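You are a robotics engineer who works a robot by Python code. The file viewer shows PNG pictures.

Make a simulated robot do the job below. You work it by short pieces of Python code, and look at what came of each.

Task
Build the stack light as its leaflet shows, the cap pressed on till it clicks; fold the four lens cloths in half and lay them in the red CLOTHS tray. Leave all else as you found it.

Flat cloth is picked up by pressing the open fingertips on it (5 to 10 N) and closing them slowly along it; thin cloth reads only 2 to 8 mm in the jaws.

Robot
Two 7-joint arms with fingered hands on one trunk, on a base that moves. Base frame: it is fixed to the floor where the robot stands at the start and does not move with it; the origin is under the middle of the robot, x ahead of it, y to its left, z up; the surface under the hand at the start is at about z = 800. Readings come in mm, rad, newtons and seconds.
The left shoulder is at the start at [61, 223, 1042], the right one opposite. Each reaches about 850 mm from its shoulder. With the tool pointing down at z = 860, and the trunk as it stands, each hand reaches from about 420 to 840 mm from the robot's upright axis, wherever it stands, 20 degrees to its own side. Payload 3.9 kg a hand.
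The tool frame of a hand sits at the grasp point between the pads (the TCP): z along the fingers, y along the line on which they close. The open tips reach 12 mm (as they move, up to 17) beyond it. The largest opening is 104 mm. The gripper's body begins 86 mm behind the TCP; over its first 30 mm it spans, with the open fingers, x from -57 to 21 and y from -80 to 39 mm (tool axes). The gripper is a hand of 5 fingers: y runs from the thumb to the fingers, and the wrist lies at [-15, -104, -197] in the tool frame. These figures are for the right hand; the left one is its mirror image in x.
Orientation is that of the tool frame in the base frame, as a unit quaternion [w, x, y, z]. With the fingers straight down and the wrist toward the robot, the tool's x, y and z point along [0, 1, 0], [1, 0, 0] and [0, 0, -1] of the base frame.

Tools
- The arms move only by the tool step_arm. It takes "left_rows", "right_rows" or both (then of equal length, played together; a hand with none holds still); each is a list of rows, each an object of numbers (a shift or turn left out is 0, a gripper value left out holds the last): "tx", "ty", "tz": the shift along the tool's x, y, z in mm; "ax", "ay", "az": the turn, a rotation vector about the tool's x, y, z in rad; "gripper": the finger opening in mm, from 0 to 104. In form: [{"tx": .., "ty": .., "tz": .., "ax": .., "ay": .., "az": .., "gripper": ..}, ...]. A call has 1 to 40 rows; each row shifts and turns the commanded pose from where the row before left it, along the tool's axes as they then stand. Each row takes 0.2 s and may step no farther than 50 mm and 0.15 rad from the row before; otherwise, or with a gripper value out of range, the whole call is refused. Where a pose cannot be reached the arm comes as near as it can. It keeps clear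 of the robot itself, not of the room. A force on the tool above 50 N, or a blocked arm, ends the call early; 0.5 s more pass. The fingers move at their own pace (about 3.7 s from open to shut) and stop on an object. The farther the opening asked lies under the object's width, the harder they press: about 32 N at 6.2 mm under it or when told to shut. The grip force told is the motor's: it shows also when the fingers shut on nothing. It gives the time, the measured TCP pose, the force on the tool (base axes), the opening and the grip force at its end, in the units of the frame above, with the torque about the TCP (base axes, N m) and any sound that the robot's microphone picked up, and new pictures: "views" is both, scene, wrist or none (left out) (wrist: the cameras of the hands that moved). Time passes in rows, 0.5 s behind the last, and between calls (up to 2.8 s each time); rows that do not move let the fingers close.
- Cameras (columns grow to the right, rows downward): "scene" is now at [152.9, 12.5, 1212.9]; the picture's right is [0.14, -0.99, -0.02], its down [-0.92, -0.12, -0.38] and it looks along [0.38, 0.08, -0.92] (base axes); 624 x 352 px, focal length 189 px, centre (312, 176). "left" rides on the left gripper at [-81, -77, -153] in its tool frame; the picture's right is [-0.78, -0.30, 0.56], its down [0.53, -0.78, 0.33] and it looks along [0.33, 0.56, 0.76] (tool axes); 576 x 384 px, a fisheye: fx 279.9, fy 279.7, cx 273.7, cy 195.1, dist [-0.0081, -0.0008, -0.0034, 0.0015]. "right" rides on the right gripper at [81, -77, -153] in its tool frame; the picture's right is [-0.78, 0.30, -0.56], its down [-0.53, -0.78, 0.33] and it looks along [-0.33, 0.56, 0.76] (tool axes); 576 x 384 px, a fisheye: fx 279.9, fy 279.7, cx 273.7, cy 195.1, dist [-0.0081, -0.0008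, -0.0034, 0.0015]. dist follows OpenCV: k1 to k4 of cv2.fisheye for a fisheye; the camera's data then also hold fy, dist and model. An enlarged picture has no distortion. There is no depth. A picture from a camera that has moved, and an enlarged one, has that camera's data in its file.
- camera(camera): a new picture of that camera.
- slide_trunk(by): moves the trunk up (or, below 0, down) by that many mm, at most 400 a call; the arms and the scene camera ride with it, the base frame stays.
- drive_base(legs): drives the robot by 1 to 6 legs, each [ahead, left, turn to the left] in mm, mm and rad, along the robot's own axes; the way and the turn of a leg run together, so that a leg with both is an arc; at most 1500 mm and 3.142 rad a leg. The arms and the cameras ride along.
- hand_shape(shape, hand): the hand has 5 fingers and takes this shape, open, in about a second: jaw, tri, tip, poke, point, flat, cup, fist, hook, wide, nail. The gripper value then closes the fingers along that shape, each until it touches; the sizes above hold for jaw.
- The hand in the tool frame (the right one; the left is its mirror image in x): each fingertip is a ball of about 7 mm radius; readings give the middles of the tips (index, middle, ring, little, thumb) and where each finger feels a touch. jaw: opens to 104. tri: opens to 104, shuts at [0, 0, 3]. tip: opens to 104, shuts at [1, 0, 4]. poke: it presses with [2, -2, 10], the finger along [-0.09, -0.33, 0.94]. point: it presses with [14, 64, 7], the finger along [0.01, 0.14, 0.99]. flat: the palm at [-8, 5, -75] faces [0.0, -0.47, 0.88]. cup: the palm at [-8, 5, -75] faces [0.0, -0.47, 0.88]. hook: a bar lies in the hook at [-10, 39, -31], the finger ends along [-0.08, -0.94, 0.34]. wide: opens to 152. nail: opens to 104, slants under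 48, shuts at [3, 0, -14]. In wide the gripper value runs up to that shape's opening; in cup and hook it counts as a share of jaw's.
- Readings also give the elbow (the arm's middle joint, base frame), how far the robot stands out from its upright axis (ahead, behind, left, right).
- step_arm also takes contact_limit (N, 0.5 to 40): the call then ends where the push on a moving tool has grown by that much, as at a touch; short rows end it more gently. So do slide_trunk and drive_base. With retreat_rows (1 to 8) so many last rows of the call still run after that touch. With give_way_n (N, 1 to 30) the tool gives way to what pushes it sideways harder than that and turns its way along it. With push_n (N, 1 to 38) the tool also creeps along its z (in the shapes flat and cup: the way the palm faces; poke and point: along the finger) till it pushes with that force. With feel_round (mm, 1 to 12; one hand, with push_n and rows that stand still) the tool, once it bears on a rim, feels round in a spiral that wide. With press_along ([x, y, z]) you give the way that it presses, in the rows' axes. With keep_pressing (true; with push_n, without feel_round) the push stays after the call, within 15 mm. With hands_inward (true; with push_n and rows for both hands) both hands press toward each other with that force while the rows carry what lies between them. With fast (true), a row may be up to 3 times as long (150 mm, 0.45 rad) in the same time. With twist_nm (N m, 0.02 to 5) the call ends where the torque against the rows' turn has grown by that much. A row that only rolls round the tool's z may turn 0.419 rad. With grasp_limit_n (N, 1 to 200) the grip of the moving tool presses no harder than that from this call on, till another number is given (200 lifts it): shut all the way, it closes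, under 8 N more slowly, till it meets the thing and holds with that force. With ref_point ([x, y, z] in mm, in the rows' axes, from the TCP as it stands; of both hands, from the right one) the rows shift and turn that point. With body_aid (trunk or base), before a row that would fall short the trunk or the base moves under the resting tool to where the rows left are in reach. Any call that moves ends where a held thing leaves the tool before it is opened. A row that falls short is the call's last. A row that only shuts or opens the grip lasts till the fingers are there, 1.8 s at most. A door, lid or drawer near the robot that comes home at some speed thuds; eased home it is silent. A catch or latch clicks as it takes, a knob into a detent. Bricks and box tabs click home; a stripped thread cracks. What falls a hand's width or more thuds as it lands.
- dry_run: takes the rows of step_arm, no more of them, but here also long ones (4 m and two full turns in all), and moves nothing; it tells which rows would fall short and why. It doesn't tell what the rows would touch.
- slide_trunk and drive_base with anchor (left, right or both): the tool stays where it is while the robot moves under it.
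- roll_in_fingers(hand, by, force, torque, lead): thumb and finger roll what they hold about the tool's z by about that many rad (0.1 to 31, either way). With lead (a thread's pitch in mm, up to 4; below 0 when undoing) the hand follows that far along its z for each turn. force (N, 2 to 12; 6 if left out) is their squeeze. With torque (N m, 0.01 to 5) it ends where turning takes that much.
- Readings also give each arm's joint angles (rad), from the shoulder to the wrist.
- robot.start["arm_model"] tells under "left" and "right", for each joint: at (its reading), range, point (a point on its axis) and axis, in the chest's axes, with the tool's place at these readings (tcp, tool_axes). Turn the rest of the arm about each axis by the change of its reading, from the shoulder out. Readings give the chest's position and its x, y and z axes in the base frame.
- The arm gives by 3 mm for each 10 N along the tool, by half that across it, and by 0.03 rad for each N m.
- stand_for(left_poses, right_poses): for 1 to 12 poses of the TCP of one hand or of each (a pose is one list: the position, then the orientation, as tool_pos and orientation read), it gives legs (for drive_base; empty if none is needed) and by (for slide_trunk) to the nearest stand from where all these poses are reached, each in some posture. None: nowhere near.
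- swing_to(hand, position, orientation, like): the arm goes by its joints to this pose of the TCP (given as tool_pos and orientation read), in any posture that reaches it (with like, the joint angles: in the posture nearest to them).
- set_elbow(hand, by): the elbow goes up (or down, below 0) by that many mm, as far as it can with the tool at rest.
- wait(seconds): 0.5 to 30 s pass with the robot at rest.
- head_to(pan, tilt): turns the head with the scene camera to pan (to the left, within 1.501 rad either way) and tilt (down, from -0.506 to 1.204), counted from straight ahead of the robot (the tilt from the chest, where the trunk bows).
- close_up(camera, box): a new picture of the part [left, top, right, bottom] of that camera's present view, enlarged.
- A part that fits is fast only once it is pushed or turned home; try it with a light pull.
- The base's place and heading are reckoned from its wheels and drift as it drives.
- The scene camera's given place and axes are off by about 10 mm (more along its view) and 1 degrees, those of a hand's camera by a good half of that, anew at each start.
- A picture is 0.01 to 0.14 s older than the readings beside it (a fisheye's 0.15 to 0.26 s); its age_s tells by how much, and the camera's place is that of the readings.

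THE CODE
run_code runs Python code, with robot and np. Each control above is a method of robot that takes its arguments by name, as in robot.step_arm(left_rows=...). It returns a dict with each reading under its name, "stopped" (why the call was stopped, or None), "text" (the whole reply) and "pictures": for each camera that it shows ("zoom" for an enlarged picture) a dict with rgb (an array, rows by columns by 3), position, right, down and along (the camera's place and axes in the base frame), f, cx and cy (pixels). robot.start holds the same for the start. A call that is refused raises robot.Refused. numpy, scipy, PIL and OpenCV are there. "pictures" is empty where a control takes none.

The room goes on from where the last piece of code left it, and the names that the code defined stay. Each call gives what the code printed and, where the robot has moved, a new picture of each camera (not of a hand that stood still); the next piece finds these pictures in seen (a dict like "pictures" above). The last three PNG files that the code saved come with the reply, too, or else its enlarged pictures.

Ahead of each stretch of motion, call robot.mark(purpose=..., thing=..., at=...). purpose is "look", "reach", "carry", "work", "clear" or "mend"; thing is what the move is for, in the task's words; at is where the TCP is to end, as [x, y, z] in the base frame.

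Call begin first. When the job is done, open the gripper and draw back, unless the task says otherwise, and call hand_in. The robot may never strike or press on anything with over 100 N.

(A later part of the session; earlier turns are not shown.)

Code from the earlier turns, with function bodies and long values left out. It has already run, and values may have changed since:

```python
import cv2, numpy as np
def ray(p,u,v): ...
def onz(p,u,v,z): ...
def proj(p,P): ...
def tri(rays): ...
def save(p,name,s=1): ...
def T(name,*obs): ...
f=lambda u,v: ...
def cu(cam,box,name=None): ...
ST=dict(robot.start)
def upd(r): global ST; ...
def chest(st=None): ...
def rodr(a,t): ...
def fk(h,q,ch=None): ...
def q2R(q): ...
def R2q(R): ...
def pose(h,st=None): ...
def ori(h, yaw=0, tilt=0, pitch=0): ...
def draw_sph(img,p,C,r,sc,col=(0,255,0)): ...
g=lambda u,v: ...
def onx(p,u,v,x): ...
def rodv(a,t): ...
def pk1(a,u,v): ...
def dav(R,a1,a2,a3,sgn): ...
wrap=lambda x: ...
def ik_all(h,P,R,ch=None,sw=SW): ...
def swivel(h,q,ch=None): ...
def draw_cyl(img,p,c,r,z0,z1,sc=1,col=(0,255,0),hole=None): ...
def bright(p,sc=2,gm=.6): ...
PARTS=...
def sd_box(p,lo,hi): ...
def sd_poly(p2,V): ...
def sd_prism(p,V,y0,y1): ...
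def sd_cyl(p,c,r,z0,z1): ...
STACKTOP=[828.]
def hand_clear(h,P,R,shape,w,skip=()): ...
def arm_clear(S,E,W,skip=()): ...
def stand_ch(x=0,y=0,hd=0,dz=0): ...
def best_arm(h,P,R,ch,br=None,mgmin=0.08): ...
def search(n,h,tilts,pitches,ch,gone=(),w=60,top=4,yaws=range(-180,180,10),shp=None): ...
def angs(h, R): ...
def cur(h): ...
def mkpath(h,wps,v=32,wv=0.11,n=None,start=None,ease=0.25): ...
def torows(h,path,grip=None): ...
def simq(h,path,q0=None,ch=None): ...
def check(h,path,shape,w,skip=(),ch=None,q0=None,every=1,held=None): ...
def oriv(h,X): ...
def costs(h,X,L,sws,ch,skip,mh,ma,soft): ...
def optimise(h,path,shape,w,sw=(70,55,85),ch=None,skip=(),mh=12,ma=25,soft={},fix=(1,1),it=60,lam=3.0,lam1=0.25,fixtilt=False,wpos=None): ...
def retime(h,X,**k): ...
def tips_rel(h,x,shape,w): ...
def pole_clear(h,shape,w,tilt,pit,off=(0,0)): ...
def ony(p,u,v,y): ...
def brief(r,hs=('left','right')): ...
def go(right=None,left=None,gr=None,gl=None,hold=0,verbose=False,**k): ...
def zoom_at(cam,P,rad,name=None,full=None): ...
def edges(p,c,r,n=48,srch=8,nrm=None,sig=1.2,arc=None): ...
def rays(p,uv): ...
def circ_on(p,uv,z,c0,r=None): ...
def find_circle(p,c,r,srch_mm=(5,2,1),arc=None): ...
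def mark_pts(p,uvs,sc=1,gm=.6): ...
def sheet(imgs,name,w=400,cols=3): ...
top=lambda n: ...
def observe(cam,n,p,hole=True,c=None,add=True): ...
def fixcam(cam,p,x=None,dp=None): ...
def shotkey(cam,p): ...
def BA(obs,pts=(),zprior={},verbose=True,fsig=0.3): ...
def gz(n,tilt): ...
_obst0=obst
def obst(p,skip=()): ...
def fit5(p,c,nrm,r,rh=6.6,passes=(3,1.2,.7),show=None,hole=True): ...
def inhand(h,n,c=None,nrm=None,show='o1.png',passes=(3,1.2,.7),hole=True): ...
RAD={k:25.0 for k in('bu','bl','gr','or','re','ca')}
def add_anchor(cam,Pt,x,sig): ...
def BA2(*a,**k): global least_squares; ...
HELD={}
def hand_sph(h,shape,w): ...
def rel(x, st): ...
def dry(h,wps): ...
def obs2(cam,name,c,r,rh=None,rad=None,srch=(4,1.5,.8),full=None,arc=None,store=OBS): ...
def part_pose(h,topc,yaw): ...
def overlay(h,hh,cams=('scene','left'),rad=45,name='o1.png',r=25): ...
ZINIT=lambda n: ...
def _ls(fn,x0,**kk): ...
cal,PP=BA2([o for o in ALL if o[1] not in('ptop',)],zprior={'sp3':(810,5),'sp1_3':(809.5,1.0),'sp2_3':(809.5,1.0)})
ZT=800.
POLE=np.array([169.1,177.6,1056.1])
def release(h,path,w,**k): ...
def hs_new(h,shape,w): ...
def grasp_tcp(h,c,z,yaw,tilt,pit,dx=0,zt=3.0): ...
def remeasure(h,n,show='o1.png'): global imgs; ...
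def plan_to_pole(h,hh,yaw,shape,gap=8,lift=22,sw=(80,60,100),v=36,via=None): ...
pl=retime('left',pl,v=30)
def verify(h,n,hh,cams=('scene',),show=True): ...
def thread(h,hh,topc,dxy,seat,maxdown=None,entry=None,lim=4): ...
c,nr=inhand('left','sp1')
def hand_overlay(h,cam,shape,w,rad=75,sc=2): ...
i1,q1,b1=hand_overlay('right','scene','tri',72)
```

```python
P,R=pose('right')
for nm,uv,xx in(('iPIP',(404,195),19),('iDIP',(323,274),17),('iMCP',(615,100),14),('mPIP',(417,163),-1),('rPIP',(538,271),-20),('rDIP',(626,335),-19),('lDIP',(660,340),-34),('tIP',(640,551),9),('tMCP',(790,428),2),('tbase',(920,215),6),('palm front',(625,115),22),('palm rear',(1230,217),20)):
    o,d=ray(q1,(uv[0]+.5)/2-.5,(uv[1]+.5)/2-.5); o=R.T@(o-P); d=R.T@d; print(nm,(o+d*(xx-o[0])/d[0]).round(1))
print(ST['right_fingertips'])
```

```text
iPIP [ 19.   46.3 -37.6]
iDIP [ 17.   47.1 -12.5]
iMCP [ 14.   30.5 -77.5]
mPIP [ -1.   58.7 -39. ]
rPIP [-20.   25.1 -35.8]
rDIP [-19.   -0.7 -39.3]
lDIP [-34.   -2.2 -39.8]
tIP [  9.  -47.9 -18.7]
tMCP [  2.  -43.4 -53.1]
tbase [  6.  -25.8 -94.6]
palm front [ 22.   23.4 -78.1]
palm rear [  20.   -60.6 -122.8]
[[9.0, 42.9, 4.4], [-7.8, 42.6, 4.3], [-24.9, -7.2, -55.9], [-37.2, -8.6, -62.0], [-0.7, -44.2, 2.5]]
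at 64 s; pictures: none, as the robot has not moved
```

```python
def _hs(h,shape,w):
    yt=w/2+7; L=[]
    def ch(pts):
        for (a,ra),(b,rb) in zip(pts[:-1],pts[1:]):
            for t in np.linspace(0,1,4): L.append([*(np.array(a)*(1-t)+np.array(b)*t),ra*(1-t)+rb*t])
    def fing(x0,x1,ex=0,z=4): ch([((x0,32,-78),14),(((x0+x1)/2,31+ex+.36*yt,-38),9.5),((x1,13+ex*.4+.8*yt,-13),8),((x1,yt,z),7.3)])
    def curl(x,z): ch([((x,28,-78),13),((x,27,z),9),((x,0,z-2),8.5),((x+2,-7,z-18),7)])
    fing(13,{'tip':0,'tri':9,'jaw':6}[shape])
    if shape=='tip': curl(-9,-31)
    else: fing(-9,-9 if shape=='tri' else -11,11)
    if shape=='jaw': fing(-28,-28,6,0); fing(-46,-43,-3,-15)
    else: curl(-27,-35);curl(-43,-39)
    ch([((4,-28,-94),17),((2,-33-.2*yt,-58),15),((0,-14-.78*yt,-19),10),((0,-yt,2.7),8)])
    for x in(7,-18,-42): ch([((x,20,-82),16),((x,-12,-100),17),((x*.6-6,-45,-122),22)])
    L+=[[-15,-66,-146,44],[-15,-104,-197,47],[86,-84,-163,27],[55,-82,-165,14],[30,-80,-162,14]]
    L=np.array(L,float)
    if h=='left': L[:,0]*=-1
    return L
def gz(n,tilt):
    return ZT+(21 if PARTS[n][3]>20 else 10.5)
hs_keep=dict(HELD); HELD.clear()
for st in((-25,100,0,0),(-25,125,0,0)):
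    ch=stand_ch(*st); print('stand',st)
    for x in search('blue','right',(25,),(0,6),ch,(),w=66,yaws=range(-20,90,5),top=5): print('  blue',x[1:])
    for shp in('tri','tip'):
      for x in search('green','left',(25,),(0,8),ch,('blue',),w=64,yaws=range(-60,70,5),top=4,shp=shp): print('  green',shp,x[1:])
      for x in search('green','left',(10,0,-10,-20),(0,),ch,('blue',),w=64,yaws=range(-130,70,5),top=5,shp=shp): print('  green',shp,x[1:])
HELD.update(hs_keep)
```

```text
stand (-25, 100, 0, 0)
  blue (60, 25, 6, 7, 'red', 57, 'wall', 80)
  blue (15, 25, 0, 6, 'red', 13, 'leaf', 50)
  blue (20, 25, 6, 6, 'red', 18, 'leaf', 60)
  blue (55, 25, 6, 5, 'red', 70, 'wall', 70)
  blue (60, 25, 0, 4, 'red', 49, 'wall', 90)
  green tri (-5, 25, 8, 3, 'wall', 13, 'leaf', 70)
  green tri (0, 25, 8, 5, 'wall', 5, 'leaf', 70)
  green tri (-10, 25, 8, 1, 'wall', 21, 'leaf', 70)
  green tri (5, 25, 0, 3, 'wall', 3, 'leaf', 50)
  green tri (-110, -20, 0, 14, 'red', 29, 'leaf', 80)
  green tri (-115, -20, 0, 13, 'orange', 27, 'leaf', 70)
  green tri (-120, -20, 0, 11, 'orange', 22, 'wall', 60)
  green tri (-105, -20, 0, 10, 'red', 30, 'leaf', 70)
  green tri (-105, -10, 0, 8, 'red', 20, 'leaf', 70)
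  green tip (-15, 25, 8, 15, 'wall', 28, 'leaf', 70)
  green tip (-10, 25, 8, 15, 'wall', 21, 'leaf', 70)
  green tip (-20, 25, 8, 10, 'wall', 36, 'leaf', 70)
  green tip (-10, 25, 0, 10, 'wall', 22, 'leaf', 60)
  green tip (-105, -20, 0, 19, 'red', 30, 'leaf', 70)
  green tip (-110, -20, 0, 21, 'orange', 29, 'leaf', 80)
  green tip (-100, -20, 0, 17, 'red', 27, 'leaf', 70)
  green tip (-115, -20, 0, 19, 'orange', 27, 'leaf', 70)
  green tip (-95, -20, 0, 14, 'red', 25, 'leaf', 60)
stand (-25, 125, 0, 0)
  blue (60, 25, 6, 7, 'red', 57, 'wall', 60)
  blue (20, 25, 6, 6, 'red', 15, 'leaf', 60)
  blue (15, 25, 0, 6, 'red', 11, 'leaf', 50)
  blue (55, 25, 6, 5, 'red', 67, 'leaf', 70)
  blue (60, 25, 0, 4, 'red', 49, 'wall', 90)
  green tri (0, 25, 8, 5, 'wall', 10, 'leaf', 60)
  green tri (-5, 25, 8, 3, 'wall', 18, 'leaf', 60)
  green tri (5, 25, 0, 3, 'wall', 8, 'leaf', 50)
  green tri (10, 25, 0, 6, 'wall', 3, 'leaf', 50)
  green tri (-110, -20, 0, 14, 'red', 38, 'leaf', 70)
  green tri (-115, -20, 0, 13, 'orange', 33, 'wall', 60)
  green tri (-120, -20, 0, 11, 'orange', 22, 'wall', 50)
  green tri (-105, -20, 0, 10, 'red', 37, 'leaf', 70)
  green tri (-105, -10, 0, 8, 'red', 20, 'wall', 50)
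  green tip (-15, 25, 8, 15, 'wall', 35, 'leaf', 70)
  green tip (-10, 25, 8, 15, 'wall', 26, 'leaf', 70)
  green tip (-5, 25, 0, 10, 'wall', 21, 'leaf', 50)
  green tip (-20, 25, 8, 10, 'wall', 42, 'leaf', 70)
  green tip (-110, -20, 0, 21, 'orange', 38, 'leaf', 70)
  green tip (-105, -20, 0, 19, 'red', 37, 'leaf', 70)
  green tip (-100, -20, 0, 17, 'red', 35, 'leaf', 60)
  green tip (-115, -20, 0, 19, 'orange', 33, 'wall', 60)
  green tip (-100, -10, 0, 15, 'red', 29, 'wall', 60)
at 64 s; pictures: none, as the robot has not moved
```

```python
HELD.pop('left',None); STACKTOP[0]=876.
def plan_away(h,park,w=72,shape='tip',via=None,v=34,sw=(75,58,90)):
    a=cur(h); sg=1 if h=='right' else -1; xh=-ori(h,*a[3:])[:,0]*sg; xh[2]=0; xh/=np.linalg.norm(xh)
    p0=mkpath(h,[a+np.r_[xh*22+[0,0,8],0,0,0],a+np.r_[xh*50+[-12,0,25],0,0,0]]+(via or [])+[park],n=18,ease=0)
    X=optimise(h,p0,shape,w,sw=sw,fix=(2,1),mh=16,soft={'base':5,'pole':8})
    p=retime(h,X,v=v); Q=check(h,p,shape,w,every=2); print(robot.dry_run(**{h+'_rows':torows(h,p)})['text'].split('\n')[0]); return p,Q[-1]
def drive_check(d,arms):
    "arms: hand -> (pose6, q, shape)"
    for t in np.linspace(0,1,7):
        off=np.array([d[0]*t,d[1]*t,0]); out=[]
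        for h,(x,q,shape) in arms.items():
            c=hand_clear(h,x[:3]+off,ori(h,*x[3:]),shape,72); k=min(c,key=c.get); _,_,pts,_=fk(h,q); a,nm=arm_clear(pts[1]+off,pts[3]+off,pts[5]+off)
            out.append(f'{h} {(x[:3]+off).round()} {k}:{c[k]:.0f} arm {nm[0]}:{a[0]:.0f} E {(pts[3]+off).round()}')
        print(*out,sep=' | ')
PARK_L=np.array([235,440,905,-15,25,5.])
pl,ql=plan_away('left',PARK_L,via=[[195,330,905,-28,26,2]])
drive_check((246,111),{'left':(PARK_L,ql,'tip'),'right':(cur('right'),ST['right_joint angles'],'tip')})
```

```text
0 [171, 179, 880, -42, 27, 1] base:10 pole:12 | sw 76 arm table:94 pole:105 pole:105 | j4 0.54
2 [191, 200, 889, -42, 27, 1] base:21 leaf:33 | sw 75 arm table:93 pole:126 pole:126 | j4 0.64
4 [215, 255, 902, -38, 27, 1] leaf:22 gus:32 | sw 75 arm table:112 leaf:141 leaf:141 | j4 0.78
6 [225, 317, 909, -31, 26, 3] leaf:22 gus:32 | sw 76 arm table:145 leaf:166 leaf:166 | j6 0.81
8 [229, 380, 910, -23, 26, 4] leaf:21 gus:56 | sw 79 arm table:179 leaf:204 leaf:204 | j5 0.80
10 [234, 431, 906, -16, 25, 5] leaf:28 table:97 | sw 81 arm table:199 leaf:235 leaf:235 | j5 0.78
11 [235, 440, 905, -15, 25, 5] leaf:36 table:99 | sw 82 arm table:202 leaf:241 leaf:241 | j5 0.77
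every row is in reach
left [235. 440. 905.] leaf:36 arm leaf:241 E [-155.  548. 1027.] | right [ 199. -215.  915.] table:102 arm shelf:175 E [ -98. -529. 1019.]
left [276. 458. 905.] leaf:51 arm leaf:228 E [-114.  567. 1027.] | right [ 240. -197.  915.] table:102 arm shelf:141 E [ -57. -510. 1019.]
left [317. 477. 905.] leaf:78 arm leaf:221 E [ -73.  585. 1027.] | right [ 281. -178.  915.] table:102 arm shelf:111 E [ -16. -492. 1019.]
left [358. 496. 905.] leaf:108 arm pole:204 E [ -32.  604. 1027.] | right [ 322. -160.  915.] shelf:81 arm shelf:88 E [  25. -473. 1019.]
left [399. 514. 905.] table:132 arm pole:175 E [   9.  622. 1027.] | right [ 363. -141.  915.] shelf:68 arm shelf:74 E [  66. -455. 1019.]
left [440. 532. 905.] table:145 arm pole:152 E [  50.  641. 1027.] | right [ 404. -123.  915.] shelf:67 arm shelf:73 E [ 107. -436. 1019.]
left [481. 551. 905.] wall:128 arm pole:136 E [  91.  659. 1027.] | right [ 445. -104.  915.] shelf:67 arm shelf:73 E [ 148. -418. 1019.]
at 64 s; pictures: scene
```

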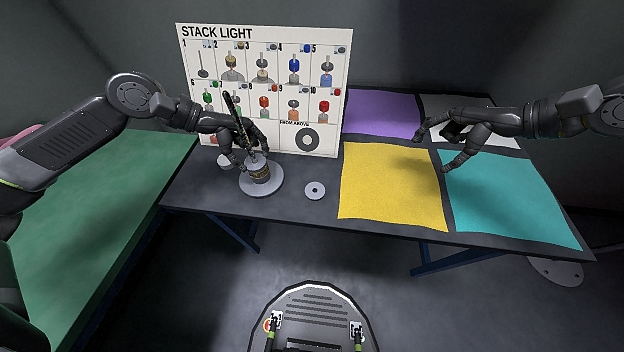

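```python
robot.mark(purpose='clear',thing='first spacer',at=[235,440,905])
r=release('left',pl,70)
F={c:robot.camera(camera=c)['pictures'][c] for c in('scene','left')}
tmp=[];imgs=[]
obs2('scene','s',[*POLE[:2],876],26,full=F,store=tmp); obs2('scene','p',POLE,3,full=F,store=tmp,rad=12,srch=(1.5,.5))
sheet(imgs,'o2.png',500,2)
def drive_to(x,y,hd=0.0,**k):
    b=ST['robot x, y, heading']; d=np.array([x-b[0],y-b[1]]); c_,s_=np.cos(b[2]),np.sin(b[2]); dh=hd-b[2]
    if abs(dh)<0.012: dh=0.
    c_,s_=np.cos(b[2]+dh/2),np.sin(b[2]+dh/2)
    r=upd(robot.drive_base(legs=[[float(c_*d[0]+s_*d[1]),float(-s_*d[0]+c_*d[1]),float(dh)]],**k)); brief(r)
    for ln in r['text'].split('\n'):
        if not ln.startswith(('clock','left_','right_','trunk travel','robot x','chest ','head pan')): print('   >',ln)
    return r
if not r['stopped']:
    robot.mark(purpose='reach',thing='blue lens',at=[529,140,824])
    r=upd(robot.hand_shape(shape='tip',hand='right')); print(r['right_fingertips'])
    r=drive_to(-25,115)
```

```text
t 68.3 stopped: None | base [-271.3, 3.9, -0.003] chest [-246.7, 4.0, 1049.5] [0.9841, -0.0046, -0.1777]
   left [236.0, 440.9, 903.7, -15.1, 25.2, 5.2] F [0.7, -0.8, 0.0] T [0.06, 0.08, -0.02] w 68.1 ff 0.1 sw 81 E [-155.0, 550.0, 1026.0] q [1.187, 1.457, -0.867, 1.492, 2.089, -1.091, -0.229]
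   > left joints allow a turn about the tool's z of: [1.222, -2.967]
scene s [169.  176.8 876. ] r 25.87 n 45 e 0.02
scene p [ 169.2  178.1 1056.1] r 2.97 n 44 e 0.03
[[0.6, 58.1, 1.7], [-8.9, -4.6, -42.0], [-24.9, -7.2, -55.9], [-37.2, -8.6, -62.0], [0.5, -58.7, 0.7]]
t 71.6 stopped: None | base [-31.7, 109.4, -0.004] chest [-6.1, 110.8, 1049.5] [0.9839, -0.0031, -0.1785]
   left [475.9, 548.3, 903.4, -15.2, 25.3, 4.9] F [0.5, -0.4, -0.4] T [0.01, 0.05, -0.02] w 68.1 ff 0.1 sw 81 E [85.0, 656.0, 1026.0] q [1.19, 1.454, -0.866, 1.491, 2.086, -1.098, -0.223]
   right [440.4, -107.0, 914.3, 28.0, 24.7, 3.1] F [0.0, -0.4, 0.0] T [0.06, -0.01, 0.03] w 97.1 ff 0.0 sw 80 E [144.0, -421.0, 1020.0] q [1.473, 1.265, -1.117, 1.984, 1.805, -1.002, 0.298]
   > stands out: [560.0, 430.0, 620.0, 600.0]
at 72 s; pictures: scene, right, left, o2.png
```

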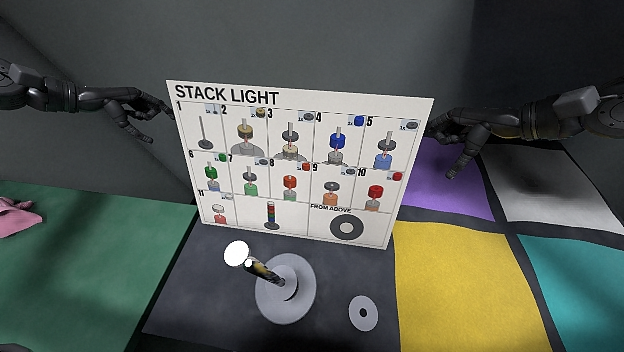

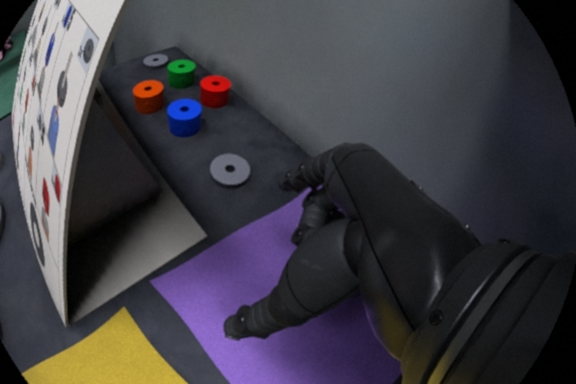

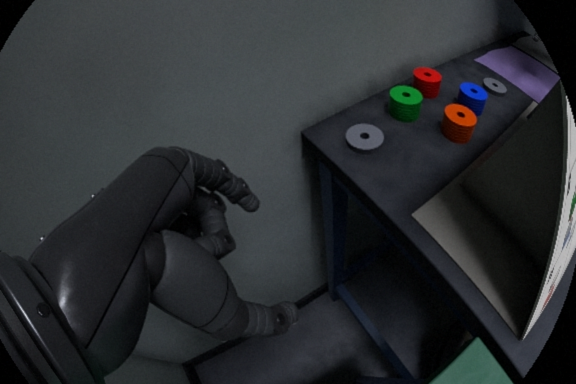

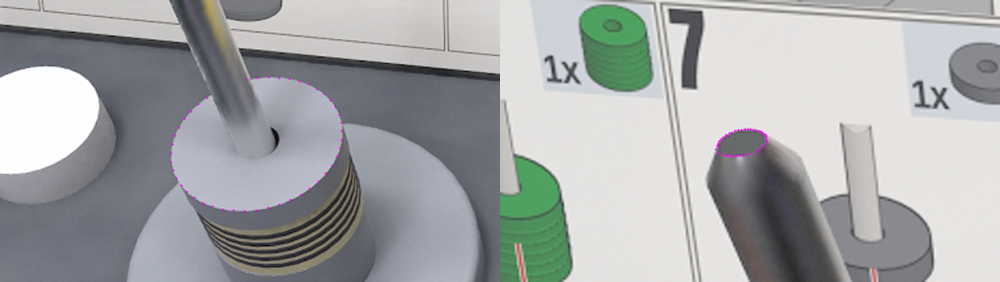

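```python
MAP={n:np.array(PP[n][:2]) for n in('blue','green','orange','red','sp3','sp4')}
MAP.update(pole=np.array([166.3,176.3]),sp2=np.array([140.2,30.3]),cap=np.array([212.8,289.3]))
WT=[np.eye(2),np.zeros(2)]   # map -> present base frame
_obst1=obst
def obst(p,skip=()):
    pm=p.copy(); pm[...,:2]=(p[...,:2]-WT[1])@WT[0]
    dyn=tuple(PARTS)+('pole','base')
    o=_obst1(pm,tuple(skip)+dyn); o2=_obst0(p,tuple(skip)+('wall','table','green_','leaf','foot','gus','shelf'))
    o.update({k:v for k,v in o2.items() if k in dyn}); return o
def setWT(meas,rot=True):
    A=np.array([MAP[n] for n in meas]);B=np.array([meas[n][:2] for n in meas]); a,b=A.mean(0),B.mean(0); th=0
    if rot and len(A)>1: th=np.arctan2(((A-a)[:,0]*(B-b)[:,1]-(A-a)[:,1]*(B-b)[:,0]).sum(),((A-a)*(B-b)).sum())
    Rm=np.array([[np.cos(th),-np.sin(th)],[np.sin(th),np.cos(th)]]); WT[:]=[Rm,b-Rm@a]
    print('drift',np.degrees(th).round(2),(b-a).round(1),'res',dict(zip(meas,np.linalg.norm(A@Rm.T+WT[1]-B,axis=1).round(1))))
    for n in PARTS: PARTS[n][:2]=meas[n][:2] if n in meas else Rm@MAP[n]+WT[1]
    POLE[:2]=meas['pole'][:2] if 'pole' in meas else Rm@MAP['pole']+WT[1]
def survey(items,srch=(7,2.5,.8)):
    global imgs
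    imgs=[];tmp=[];Fh={};got={}
    for cam,n in items:
        if cam not in Fh: Fh[cam]=robot.camera(camera=cam)['pictures'][cam]
        try:
            if n=='pole': c=obs2(cam,n,[*POLE[:2],STACKTOP[0]],STACKR[0],full=Fh,store=tmp,srch=srch,rad=45)
            else: c=obs2(cam,n,top(n),PARTS[n][2],None,full=Fh,store=tmp,srch=srch,rad=45)
            got.setdefault(n,[]).append(c)
        except Exception as ex: print(cam,n,'failed',ex)
    sheet(imgs,'o1.png',300,5); return {n:np.mean(v,0) for n,v in got.items()}
STACKR=[26]
m=survey([('right','sp3'),('right','blue'),('right','red'),('right','orange'),('left','sp4'),('left','green'),('left','orange'),('scene','sp2'),('scene','cap')])
setWT(m)
```

```text
right sp3 [526.9  23.6 810. ] r 25.83 n 48 e 0.03
right blue [529.5 136.  834. ] r 24.83 n 48 e 0.03
right red [607.7 165.9 834. ] r 24.81 n 48 e 0.04
right orange [510.3 218.4 834. ] r 24.83 n 48 e 0.03
left sp4 [584.6 346.9 810. ] r 25.91 n 48 e 0.02
left green [591.7 251.6 834. ] r 24.92 n 48 e 0.03
left orange [510.4 221.4 834. ] r 24.98 n 48 e 0.04
scene sp2 [141.1  29.2 810. ] r 25.94 n 48 e 0.03
scene cap [214.6 287.1 818. ] r 24.89 n 46 e 0.03
drift -0.21 [ 1.1 -2.7] res {'sp3': np.float64(0.4), 'blue': np.float64(1.0), 'red': np.float64(1.2), 'orange': np.float64(0.1), 'sp4': np.float64(1.3), 'green': np.float64(1.2), 'sp2': np.float64(0.6), 'cap': np.float64(0.5)}
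at 76 s; pictures: o1.png
```

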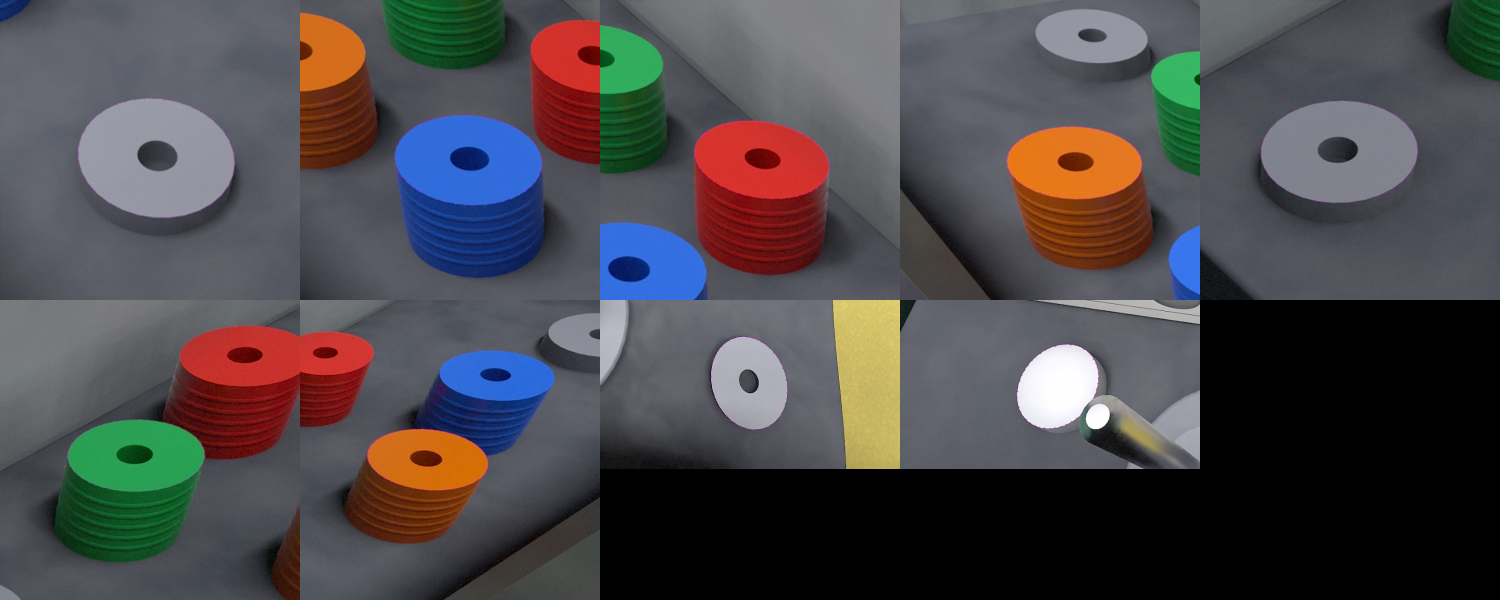

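```python
def gz(n,tilt): return ZT+(25 if PARTS[n][3]>20 else 10.5)
for x in search('blue','right',(25,),(0,4),chest(),(),w=66,yaws=range(0,90,5),top=10,shp='tip'): print('  blue',x[1:])
def plan_in(h,G,up,via,w0,w,shape='tip',sw=(72,58,85),soft={},v=28,back=(0,0,0,0,0,0),mh=14):
    Pp=G+np.array([0,0,up,0,0,0])+np.array(back)
    p0=mkpath(h,via+[Pp],n=16,ease=0); X=optimise(h,p0,shape,[w0,w,w,w],sw=sw,soft=soft,mh=mh)
    p=retime(h,X,v=v); g_=np.interp(np.linspace(0,1,len(p)-1),[0,.3,1],[(w0+w)/2,w,w])
    Q=check(h,p,shape,g_,every=2); print('down'); check(h,mkpath(h,[G],start=Pp,n=2,ease=0),shape,w,q0=Q[-1]); print(robot.dry_run(**{h+'_rows':torows(h,p)})['text'].split('\n')[0]); return p,g_
```

```text
blue (50, 25, 4, 13, 'red', 60, 'leaf', 60)
  blue (55, 25, 4, 13, 'red', 64, 'leaf', 60)
  blue (50, 25, 0, 12, 'red', 56, 'leaf', 60)
  blue (45, 25, 4, 11, 'red', 55, 'leaf', 60)
  blue (55, 25, 0, 11, 'red', 60, 'leaf', 60)
  blue (45, 25, 0, 10, 'red', 52, 'leaf', 60)
  blue (40, 25, 4, 9, 'red', 48, 'leaf', 60)
  blue (60, 25, 4, 8, 'red', 54, 'wall', 70)
  blue (35, 25, 4, 8, 'red', 40, 'leaf', 60)
  blue (40, 25, 0, 8, 'red', 47, 'leaf', 60)
at 76 s; pictures: none, as the robot has not moved
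```

```python
GB=grasp_tcp('right',PARTS['blue'],826,51,25,1)
pr,gr=plan_in('right',GB,26,[[500,-40,890,38,25,2],[522,60,865,47,25,1]],97,66)
```

```text
0 [440, -107, 914, 28, 25, 3] shelf:67 table:101 | sw 80 arm table:68 shelf:74 shelf:60 | j4 0.53
2 [453, -89, 911, 31, 26, 2] shelf:71 leaf:84 | sw 78 arm table:65 shelf:78 shelf:61 | j4 0.61
4 [479, -48, 903, 36, 30, 0] leaf:49 shelf:80 | sw 76 arm table:62 shelf:87 shelf:67 | j4 0.78
6 [502, -3, 893, 42, 32, -2] leaf:26 wall:60 | sw 74 arm table:63 shelf:98 shelf:75 | j6 0.85
8 [518, 44, 881, 46, 31, -2] leaf:27 wall:43 | sw 73 arm table:64 wall:75 shelf:74 | j6 0.85
10 [526, 93, 866, 49, 28, -1] blue:21 leaf:30 | sw 73 arm table:63 leaf:66 leaf:62 | j6 0.90
12 [530, 129, 854, 51, 26, 1] blue:13 red:26 | sw 73 arm leaf:52 leaf:51 leaf:44 | j2 0.82
13 [531, 136, 852, 51, 25, 1] blue:12 red:24 | sw 74 arm leaf:49 leaf:48 leaf:39 | j2 0.81
down
0 [531, 136, 852, 51, 25, 1] blue:12 red:24 | sw 74 arm leaf:49 leaf:48 leaf:39 | j2 0.81
1 [531, 136, 839, 51, 25, 1] blue:6 red:17 | sw 74 arm leaf:53 leaf:52 leaf:43 | j2 0.81
2 [531, 136, 826, 51, 25, 1] blue:6 red:12 | sw 74 arm table:49 leaf:57 leaf:47 | j2 0.81
every row is in reach
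at 78 s; pictures: scene
```

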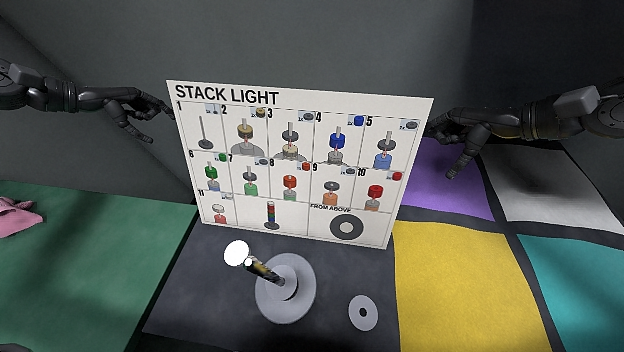

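```python
robot.mark(purpose='reach',thing='blue lens',at=GB[:3].round().tolist())
r=go(right=pr,gr=gr); print(r['right_fingertips'])
c=remeasure('right','blue')
```

```text
t 81.6 stopped: None | base [-31.7, 109.4, -0.004] chest [-5.6, 111.8, 1049.2] [0.9838, -0.0032, -0.1791]
   right [530.5, 135.3, 852.2, 50.8, 25.1, 1.0] F [-0.4, 0.0, 0.0] T [0.01, -0.03, -0.03] w 68.3 ff 0.1 sw 73 E [331.0, -231.0, 981.0] q [1.525, 0.421, -1.265, 1.36, 1.724, -1.054, 0.066]
   > right joints allow a turn about the tool's z of: [2.443, -1.047]
[[0.4, 39.6, 3.5], [-9.6, -3.6, -46.6], [-25.6, -7.0, -54.9], [-35.4, -7.7, -61.9], [-0.2, -40.5, 2.2]]
right blue [530.4 136.2 834. ] r 24.95 n 41 e 0.02 hole [530.4 136.2] 6.65 e 0.01
moved by [0.8 0.1]
at 82 s; pictures: scene, right, o1.png
```

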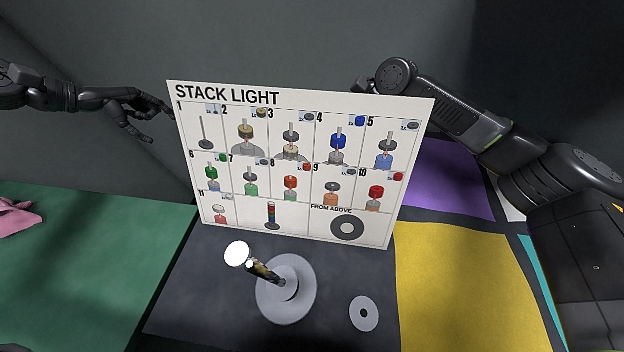

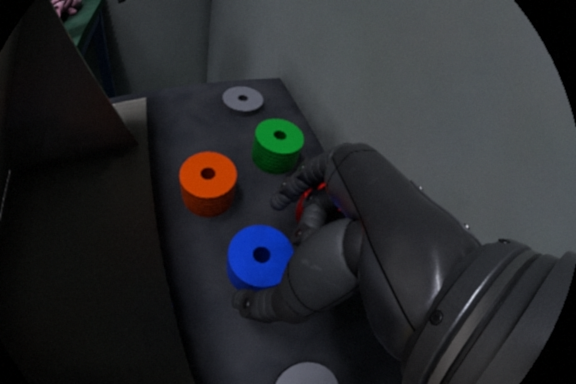

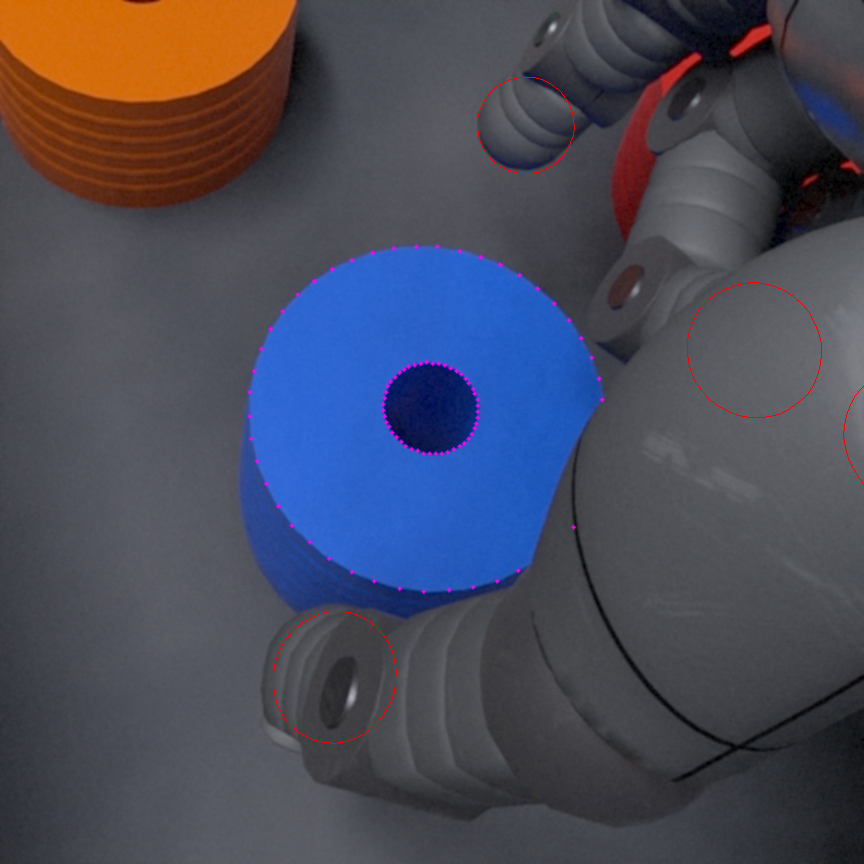

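```python
def grab(h,n,G,w,force=8,lim=4,nrows=5):
    r=go(**{h:mkpath(h,[G],n=nrows),'g'+h[0]:w},contact_limit=lim)
    if r['stopped']: return r,None,None
    r=upd(robot.step_arm(**{h+'_rows':[dict(gripper=0)]+[dict(tx=0)]*1},grasp_limit_n=force)); brief(r,[h]); print(r[h+'_fingertips'])
    c,nr=inhand(h,n,top(n),hole=n!='cap'); return r,c,nr
PARTS['blue'][:2]=c[:2]
GB=grasp_tcp('right',PARTS['blue'],826,51,25,1)
r,c,nr=grab('right','blue',GB,66)
```

```text
t 83.1 stopped: None | base [-31.7, 109.4, -0.004] chest [-5.6, 111.8, 1049.2] [0.9838, -0.0033, -0.1791]
   right [532.1, 135.3, 826.1, 51.5, 24.8, 1.3] F [0.1, -0.4, -0.3] T [0.07, 0.02, 0.02] w 68.3 ff 0.0 sw 73 E [329.0, -228.0, 966.0] q [1.478, 0.414, -1.269, 1.34, 1.709, -1.026, 0.017]
   > right joints allow a turn about the tool's z of: [2.443, -1.047]
t 85.3 stopped: None | base [-31.7, 109.4, -0.004] chest [-5.6, 111.8, 1049.2] [0.9838, -0.0033, -0.1791]
   left_mean force [0.46, 0.04, -0.49]
   right_mean force [-0.07, -0.38, -0.27]
   right_touch [[-0.5, 22.6, 4.2], None, None, None, [-0.4, -25.6, 3.4]]
   right [532.0, 135.1, 826.0, 51.3, 24.8, 1.3] F [-0.1, -0.5, -0.3] T [0.09, 0.0, 0.0] w 43.7 ff 7.7 sw 73 E [329.0, -229.0, 966.0] q [1.478, 0.414, -1.269, 1.34, 1.709, -1.026, 0.019]
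[[0.2, 27.3, 4.1], [-8.7, -2.7, -54.5], [-25.1, -6.9, -61.2], [-36.6, -7.0, -67.3], [0.0, -32.2, 2.8]]
right blue top centre [529.17 135.72 833.97] axis lean deg [-0.76 -0.17] inl 0.98 e 0.019 | tool [ 6.02 -1.29 -6.12] [ 0.4254  0.0124 -0.9049]
at 85 s; pictures: scene, right, o1.png
```

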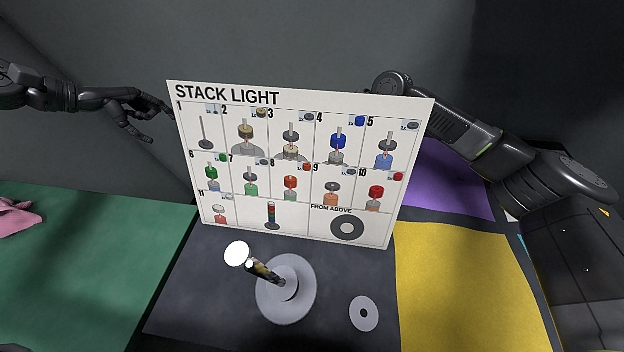

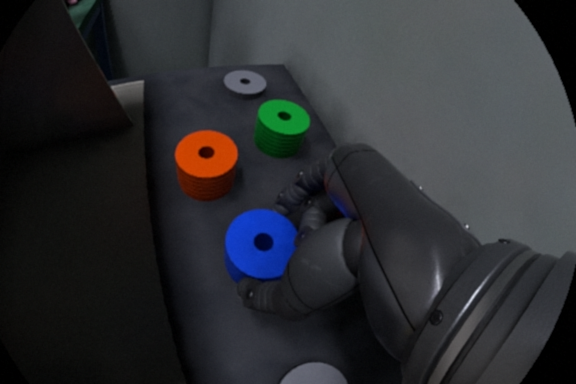

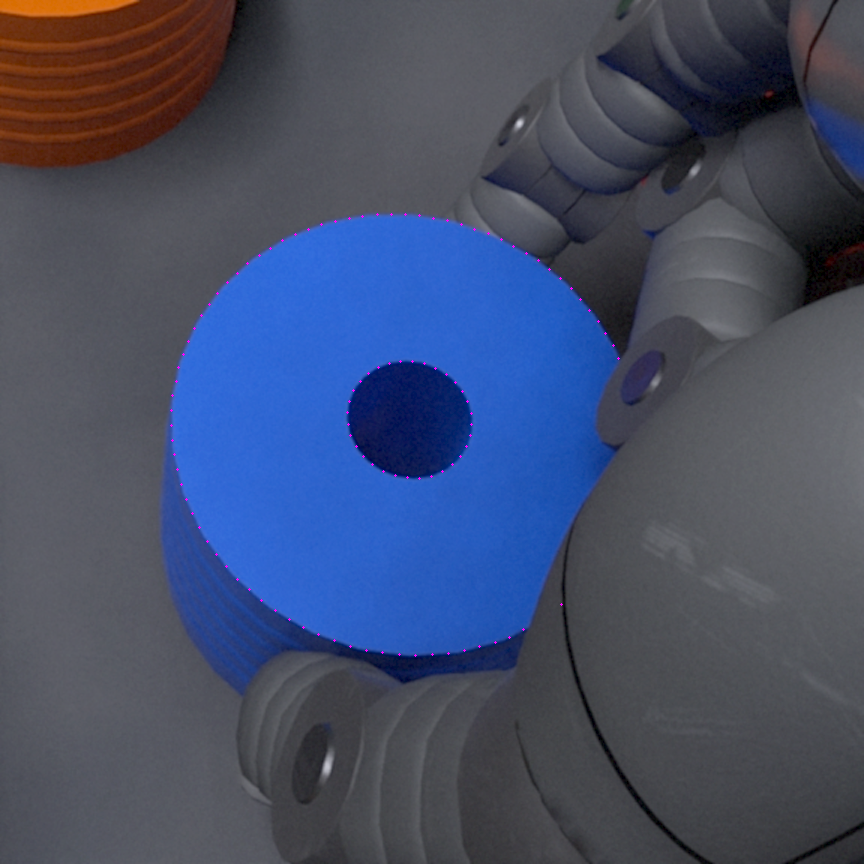

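```python
PARTS.pop('blue'); HELD['right']=(25,34)
def plan_out(h,via,shape='tip',lift=18,sw=(72,58,85),v=28,soft={'table':10},fixtilt=True,mh=14):
    a=cur(h); p0=mkpath(h,[a+[0,0,lift,0,0,0]]+via,n=16,ease=0); p0[1]=a+[0,0,10,0,0,0]
    X=optimise(h,p0,shape,46,soft=soft,sw=sw,fix=(2,1),fixtilt=fixtilt,mh=mh)
    p=retime(h,X,v=v); Q=check(h,p,shape,46,every=2); print(robot.dry_run(**{h+'_rows':torows(h,p)})['text'].split('\n')[0]); return p,Q[-1]
pr,qr=plan_out('right',[[522,60,870,48,25,1],[500,-40,895,44,25,1],[450,-100,915,42,25,1]])
for x in search('green','left',(25,),(0,3,6),chest(),(),w=64,yaws=range(-30,10,3),top=8,shp='tip'): print('  green',x[1:])
```

```text
0 [532, 135, 826, 51, 25, 1] table:-0 red:15 | sw 73 arm table:47 leaf:58 leaf:49 | j2 0.81
2 [532, 132, 846, 51, 25, 1] table:20 red:26 | sw 73 arm leaf:54 leaf:53 leaf:45 | j2 0.82
4 [532, 99, 880, 52, 25, 1] leaf:26 wall:34 | sw 72 arm leaf:57 leaf:58 leaf:56 | j6 0.87
6 [524, 53, 902, 51, 25, 1] leaf:24 wall:40 | sw 72 arm wall:74 wall:74 shelf:63 | j6 0.82
8 [508, 5, 913, 49, 25, 1] leaf:23 wall:56 | sw 72 arm shelf:71 shelf:71 shelf:64 | j6 0.79
10 [485, -41, 916, 46, 25, 1] leaf:48 shelf:62 | sw 73 arm shelf:68 shelf:68 shelf:60 | j6 0.80
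12 [461, -82, 916, 43, 25, 1] shelf:62 leaf:84 | sw 75 arm table:68 shelf:69 shelf:57 | j4 0.77
14 [450, -100, 915, 42, 25, 1] shelf:63 table:89 | sw 76 arm table:68 shelf:69 shelf:57 | j4 0.73
every row is in reach
  green (-15, 25, 6, 14, 'wall', 29, 'leaf', 70)
  green (-12, 25, 6, 14, 'wall', 25, 'leaf', 70)
  green (-12, 25, 3, 12, 'wall', 24, 'leaf', 70)
  green (-15, 25, 3, 11, 'wall', 29, 'leaf', 60)
  green (-18, 25, 6, 11, 'wall', 33, 'leaf', 70)
  green (-9, 25, 6, 14, 'wall', 20, 'leaf', 70)
  green (-9, 25, 3, 12, 'wall', 20, 'leaf', 70)
  green (-9, 25, 0, 10, 'wall', 21, 'leaf', 60)
at 85 s; pictures: scene
```

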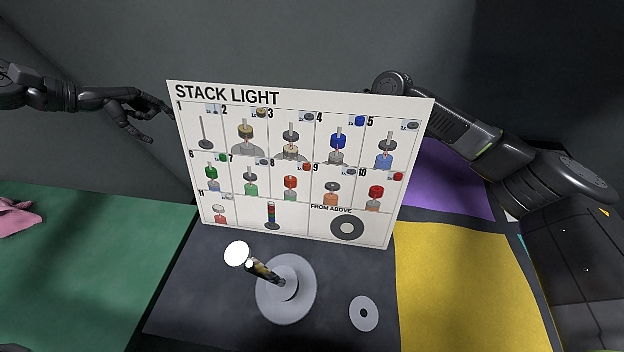

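```python
robot.mark(purpose='carry',thing='blue lens',at=[450,-100,915])
r=go(right=pr)
c,nr=inhand('right','blue',show=None)
GG=grasp_tcp('left',PARTS['green'],827,-16,27,5)
pl,gl_=plan_in('left',GG,24,[[545,450,880,-20,27,5],[575,340,855,-18,27,5]],68,66,sw=(68,55,80))
```

```text
t 88.5 stopped: None | base [-31.7, 109.4, -0.004] chest [-6.3, 110.5, 1049.1] [0.9839, -0.003, -0.1785]
   right_touch [[0.6, 23.4, 3.7], None, None, None, [-0.5, -26.0, 2.7]]
   right [450.0, -99.8, 916.3, 42.1, 24.9, 0.6] F [0.0, -0.4, -0.1] T [0.03, 0.01, 0.02] w 43.7 ff 7.9 sw 76 E [187.0, -400.0, 1011.0] q [1.492, 1.115, -1.094, 1.787, 1.951, -1.196, 0.017]
   > right joints allow a turn about the tool's z of: [3.316, -1.745]
right blue top centre [447.38 -98.5  924.06] axis lean deg [-0.04 -0.02] inl 0.98 e 0.030 | tool [ 5.89 -1.06 -5.75] [ 0.4203  0.0105 -0.9073]
0 [476, 548, 904, -15, 25, 5] wall:137 leaf:157 | sw 81 arm pole:138 pole:138 pole:138 | j5 0.78
2 [484, 531, 900, -15, 26, 5] wall:128 leaf:141 | sw 80 arm pole:138 pole:138 pole:138 | j5 0.81
4 [502, 494, 893, -16, 27, 4] leaf:104 wall:107 | sw 78 arm pole:138 pole:138 pole:138 | j5 0.89
6 [523, 449, 884, -16, 28, 3] leaf:64 table:80 | sw 76 arm pole:138 pole:138 pole:138 | j6 0.96
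8 [542, 404, 875, -17, 28, 3] leaf:31 sp4:59 | sw 74 arm leaf:121 leaf:121 leaf:121 | j4 0.97
10 [560, 358, 867, -17, 28, 3] leaf:27 wall:43 | sw 73 arm leaf:87 leaf:88 leaf:88 | j4 0.96
12 [575, 311, 860, -16, 28, 4] wall:27 green:29 | sw 72 arm leaf:55 leaf:58 leaf:56 | j4 0.96
14 [588, 270, 854, -16, 27, 5] green:14 wall:15 | sw 72 arm leaf:34 leaf:35 leaf:30 | j4 0.96
16 [593, 253, 851, -16, 27, 5] green:10 wall:10 | sw 72 arm leaf:26 leaf:29 leaf:21 | j4 0.97
down
0 [593, 253, 851, -16, 27, 5] green:10 wall:10 | sw 72 arm leaf:26 leaf:29 leaf:21 | j4 0.97
1 [593, 253, 839, -16, 27, 5] green:6 wall:10 | sw 72 arm leaf:29 leaf:32 leaf:26 | j4 0.97
2 [593, 253, 827, -16, 27, 5] green:6 wall:10 | sw 72 arm leaf:31 leaf:34 leaf:30 | j4 0.98
every row is in reach
at 89 s; pictures: scene, right, 209_zoom.png
```

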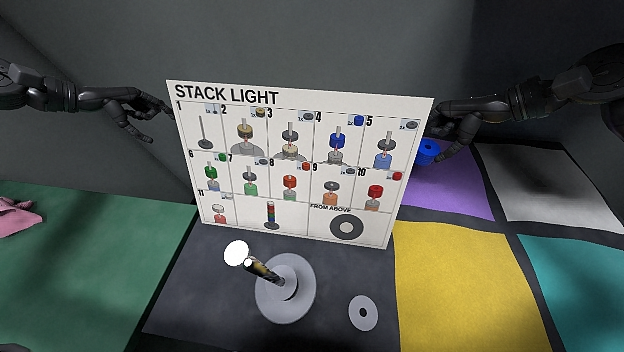

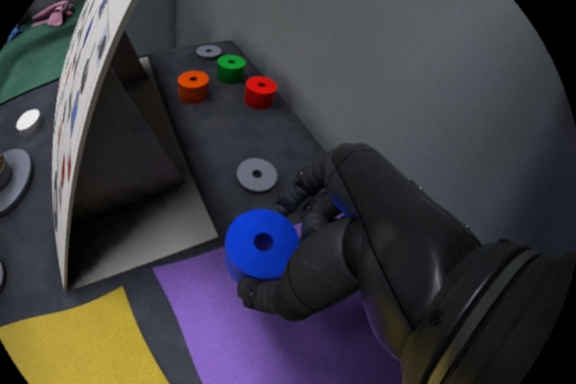

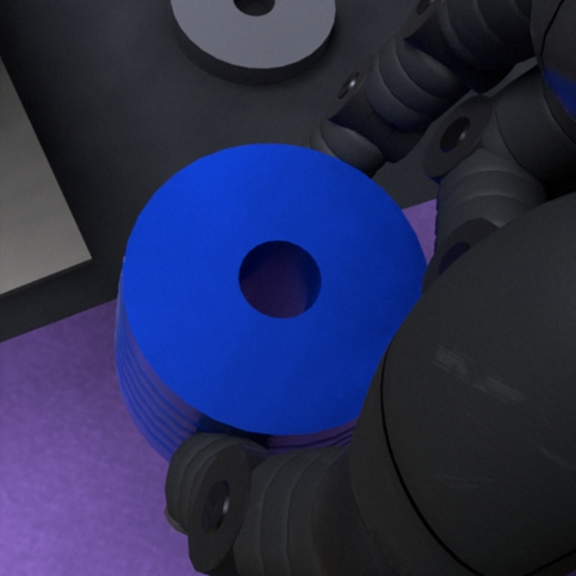

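```python
robot.mark(purpose='reach',thing='green lens',at=GG[:3].round().tolist())
r=go(left=pl,gl=66); print(r['left_fingertips'])
c=remeasure('left','green')
```

```text
t 92.6 stopped: None | base [-31.7, 109.4, -0.004] chest [-5.7, 109.4, 1050.0] [0.984, -0.0029, -0.1782]
   right_touch [[0.2, 23.2, 4.2], None, None, None, [-1.3, -26.3, 2.6]]
   left [593.1, 252.2, 850.9, -16.0, 27.0, 4.9] F [-0.1, -0.2, -0.7] T [-0.05, -0.04, 0.01] w 64.6 ff 0.0 sw 71 E [259.0, 554.0, 961.0] q [1.358, 0.799, -1.086, 1.557, 1.4, -0.908, 0.504]
   > left joints allow a turn about the tool's z of: [1.571, -2.443]
[[0.1, 39.5, 3.3], [9.1, -4.6, -47.2], [24.6, -6.3, -55.5], [35.5, -7.1, -62.1], [-0.4, -43.0, 2.0]]
left green [592.  250.7 834. ] r 24.82 n 48 e 0.03 hole [592.  250.7] 6.64 e 0.01
moved by [ 0.3 -0.9]
at 93 s; pictures: scene, left, o1.png
```

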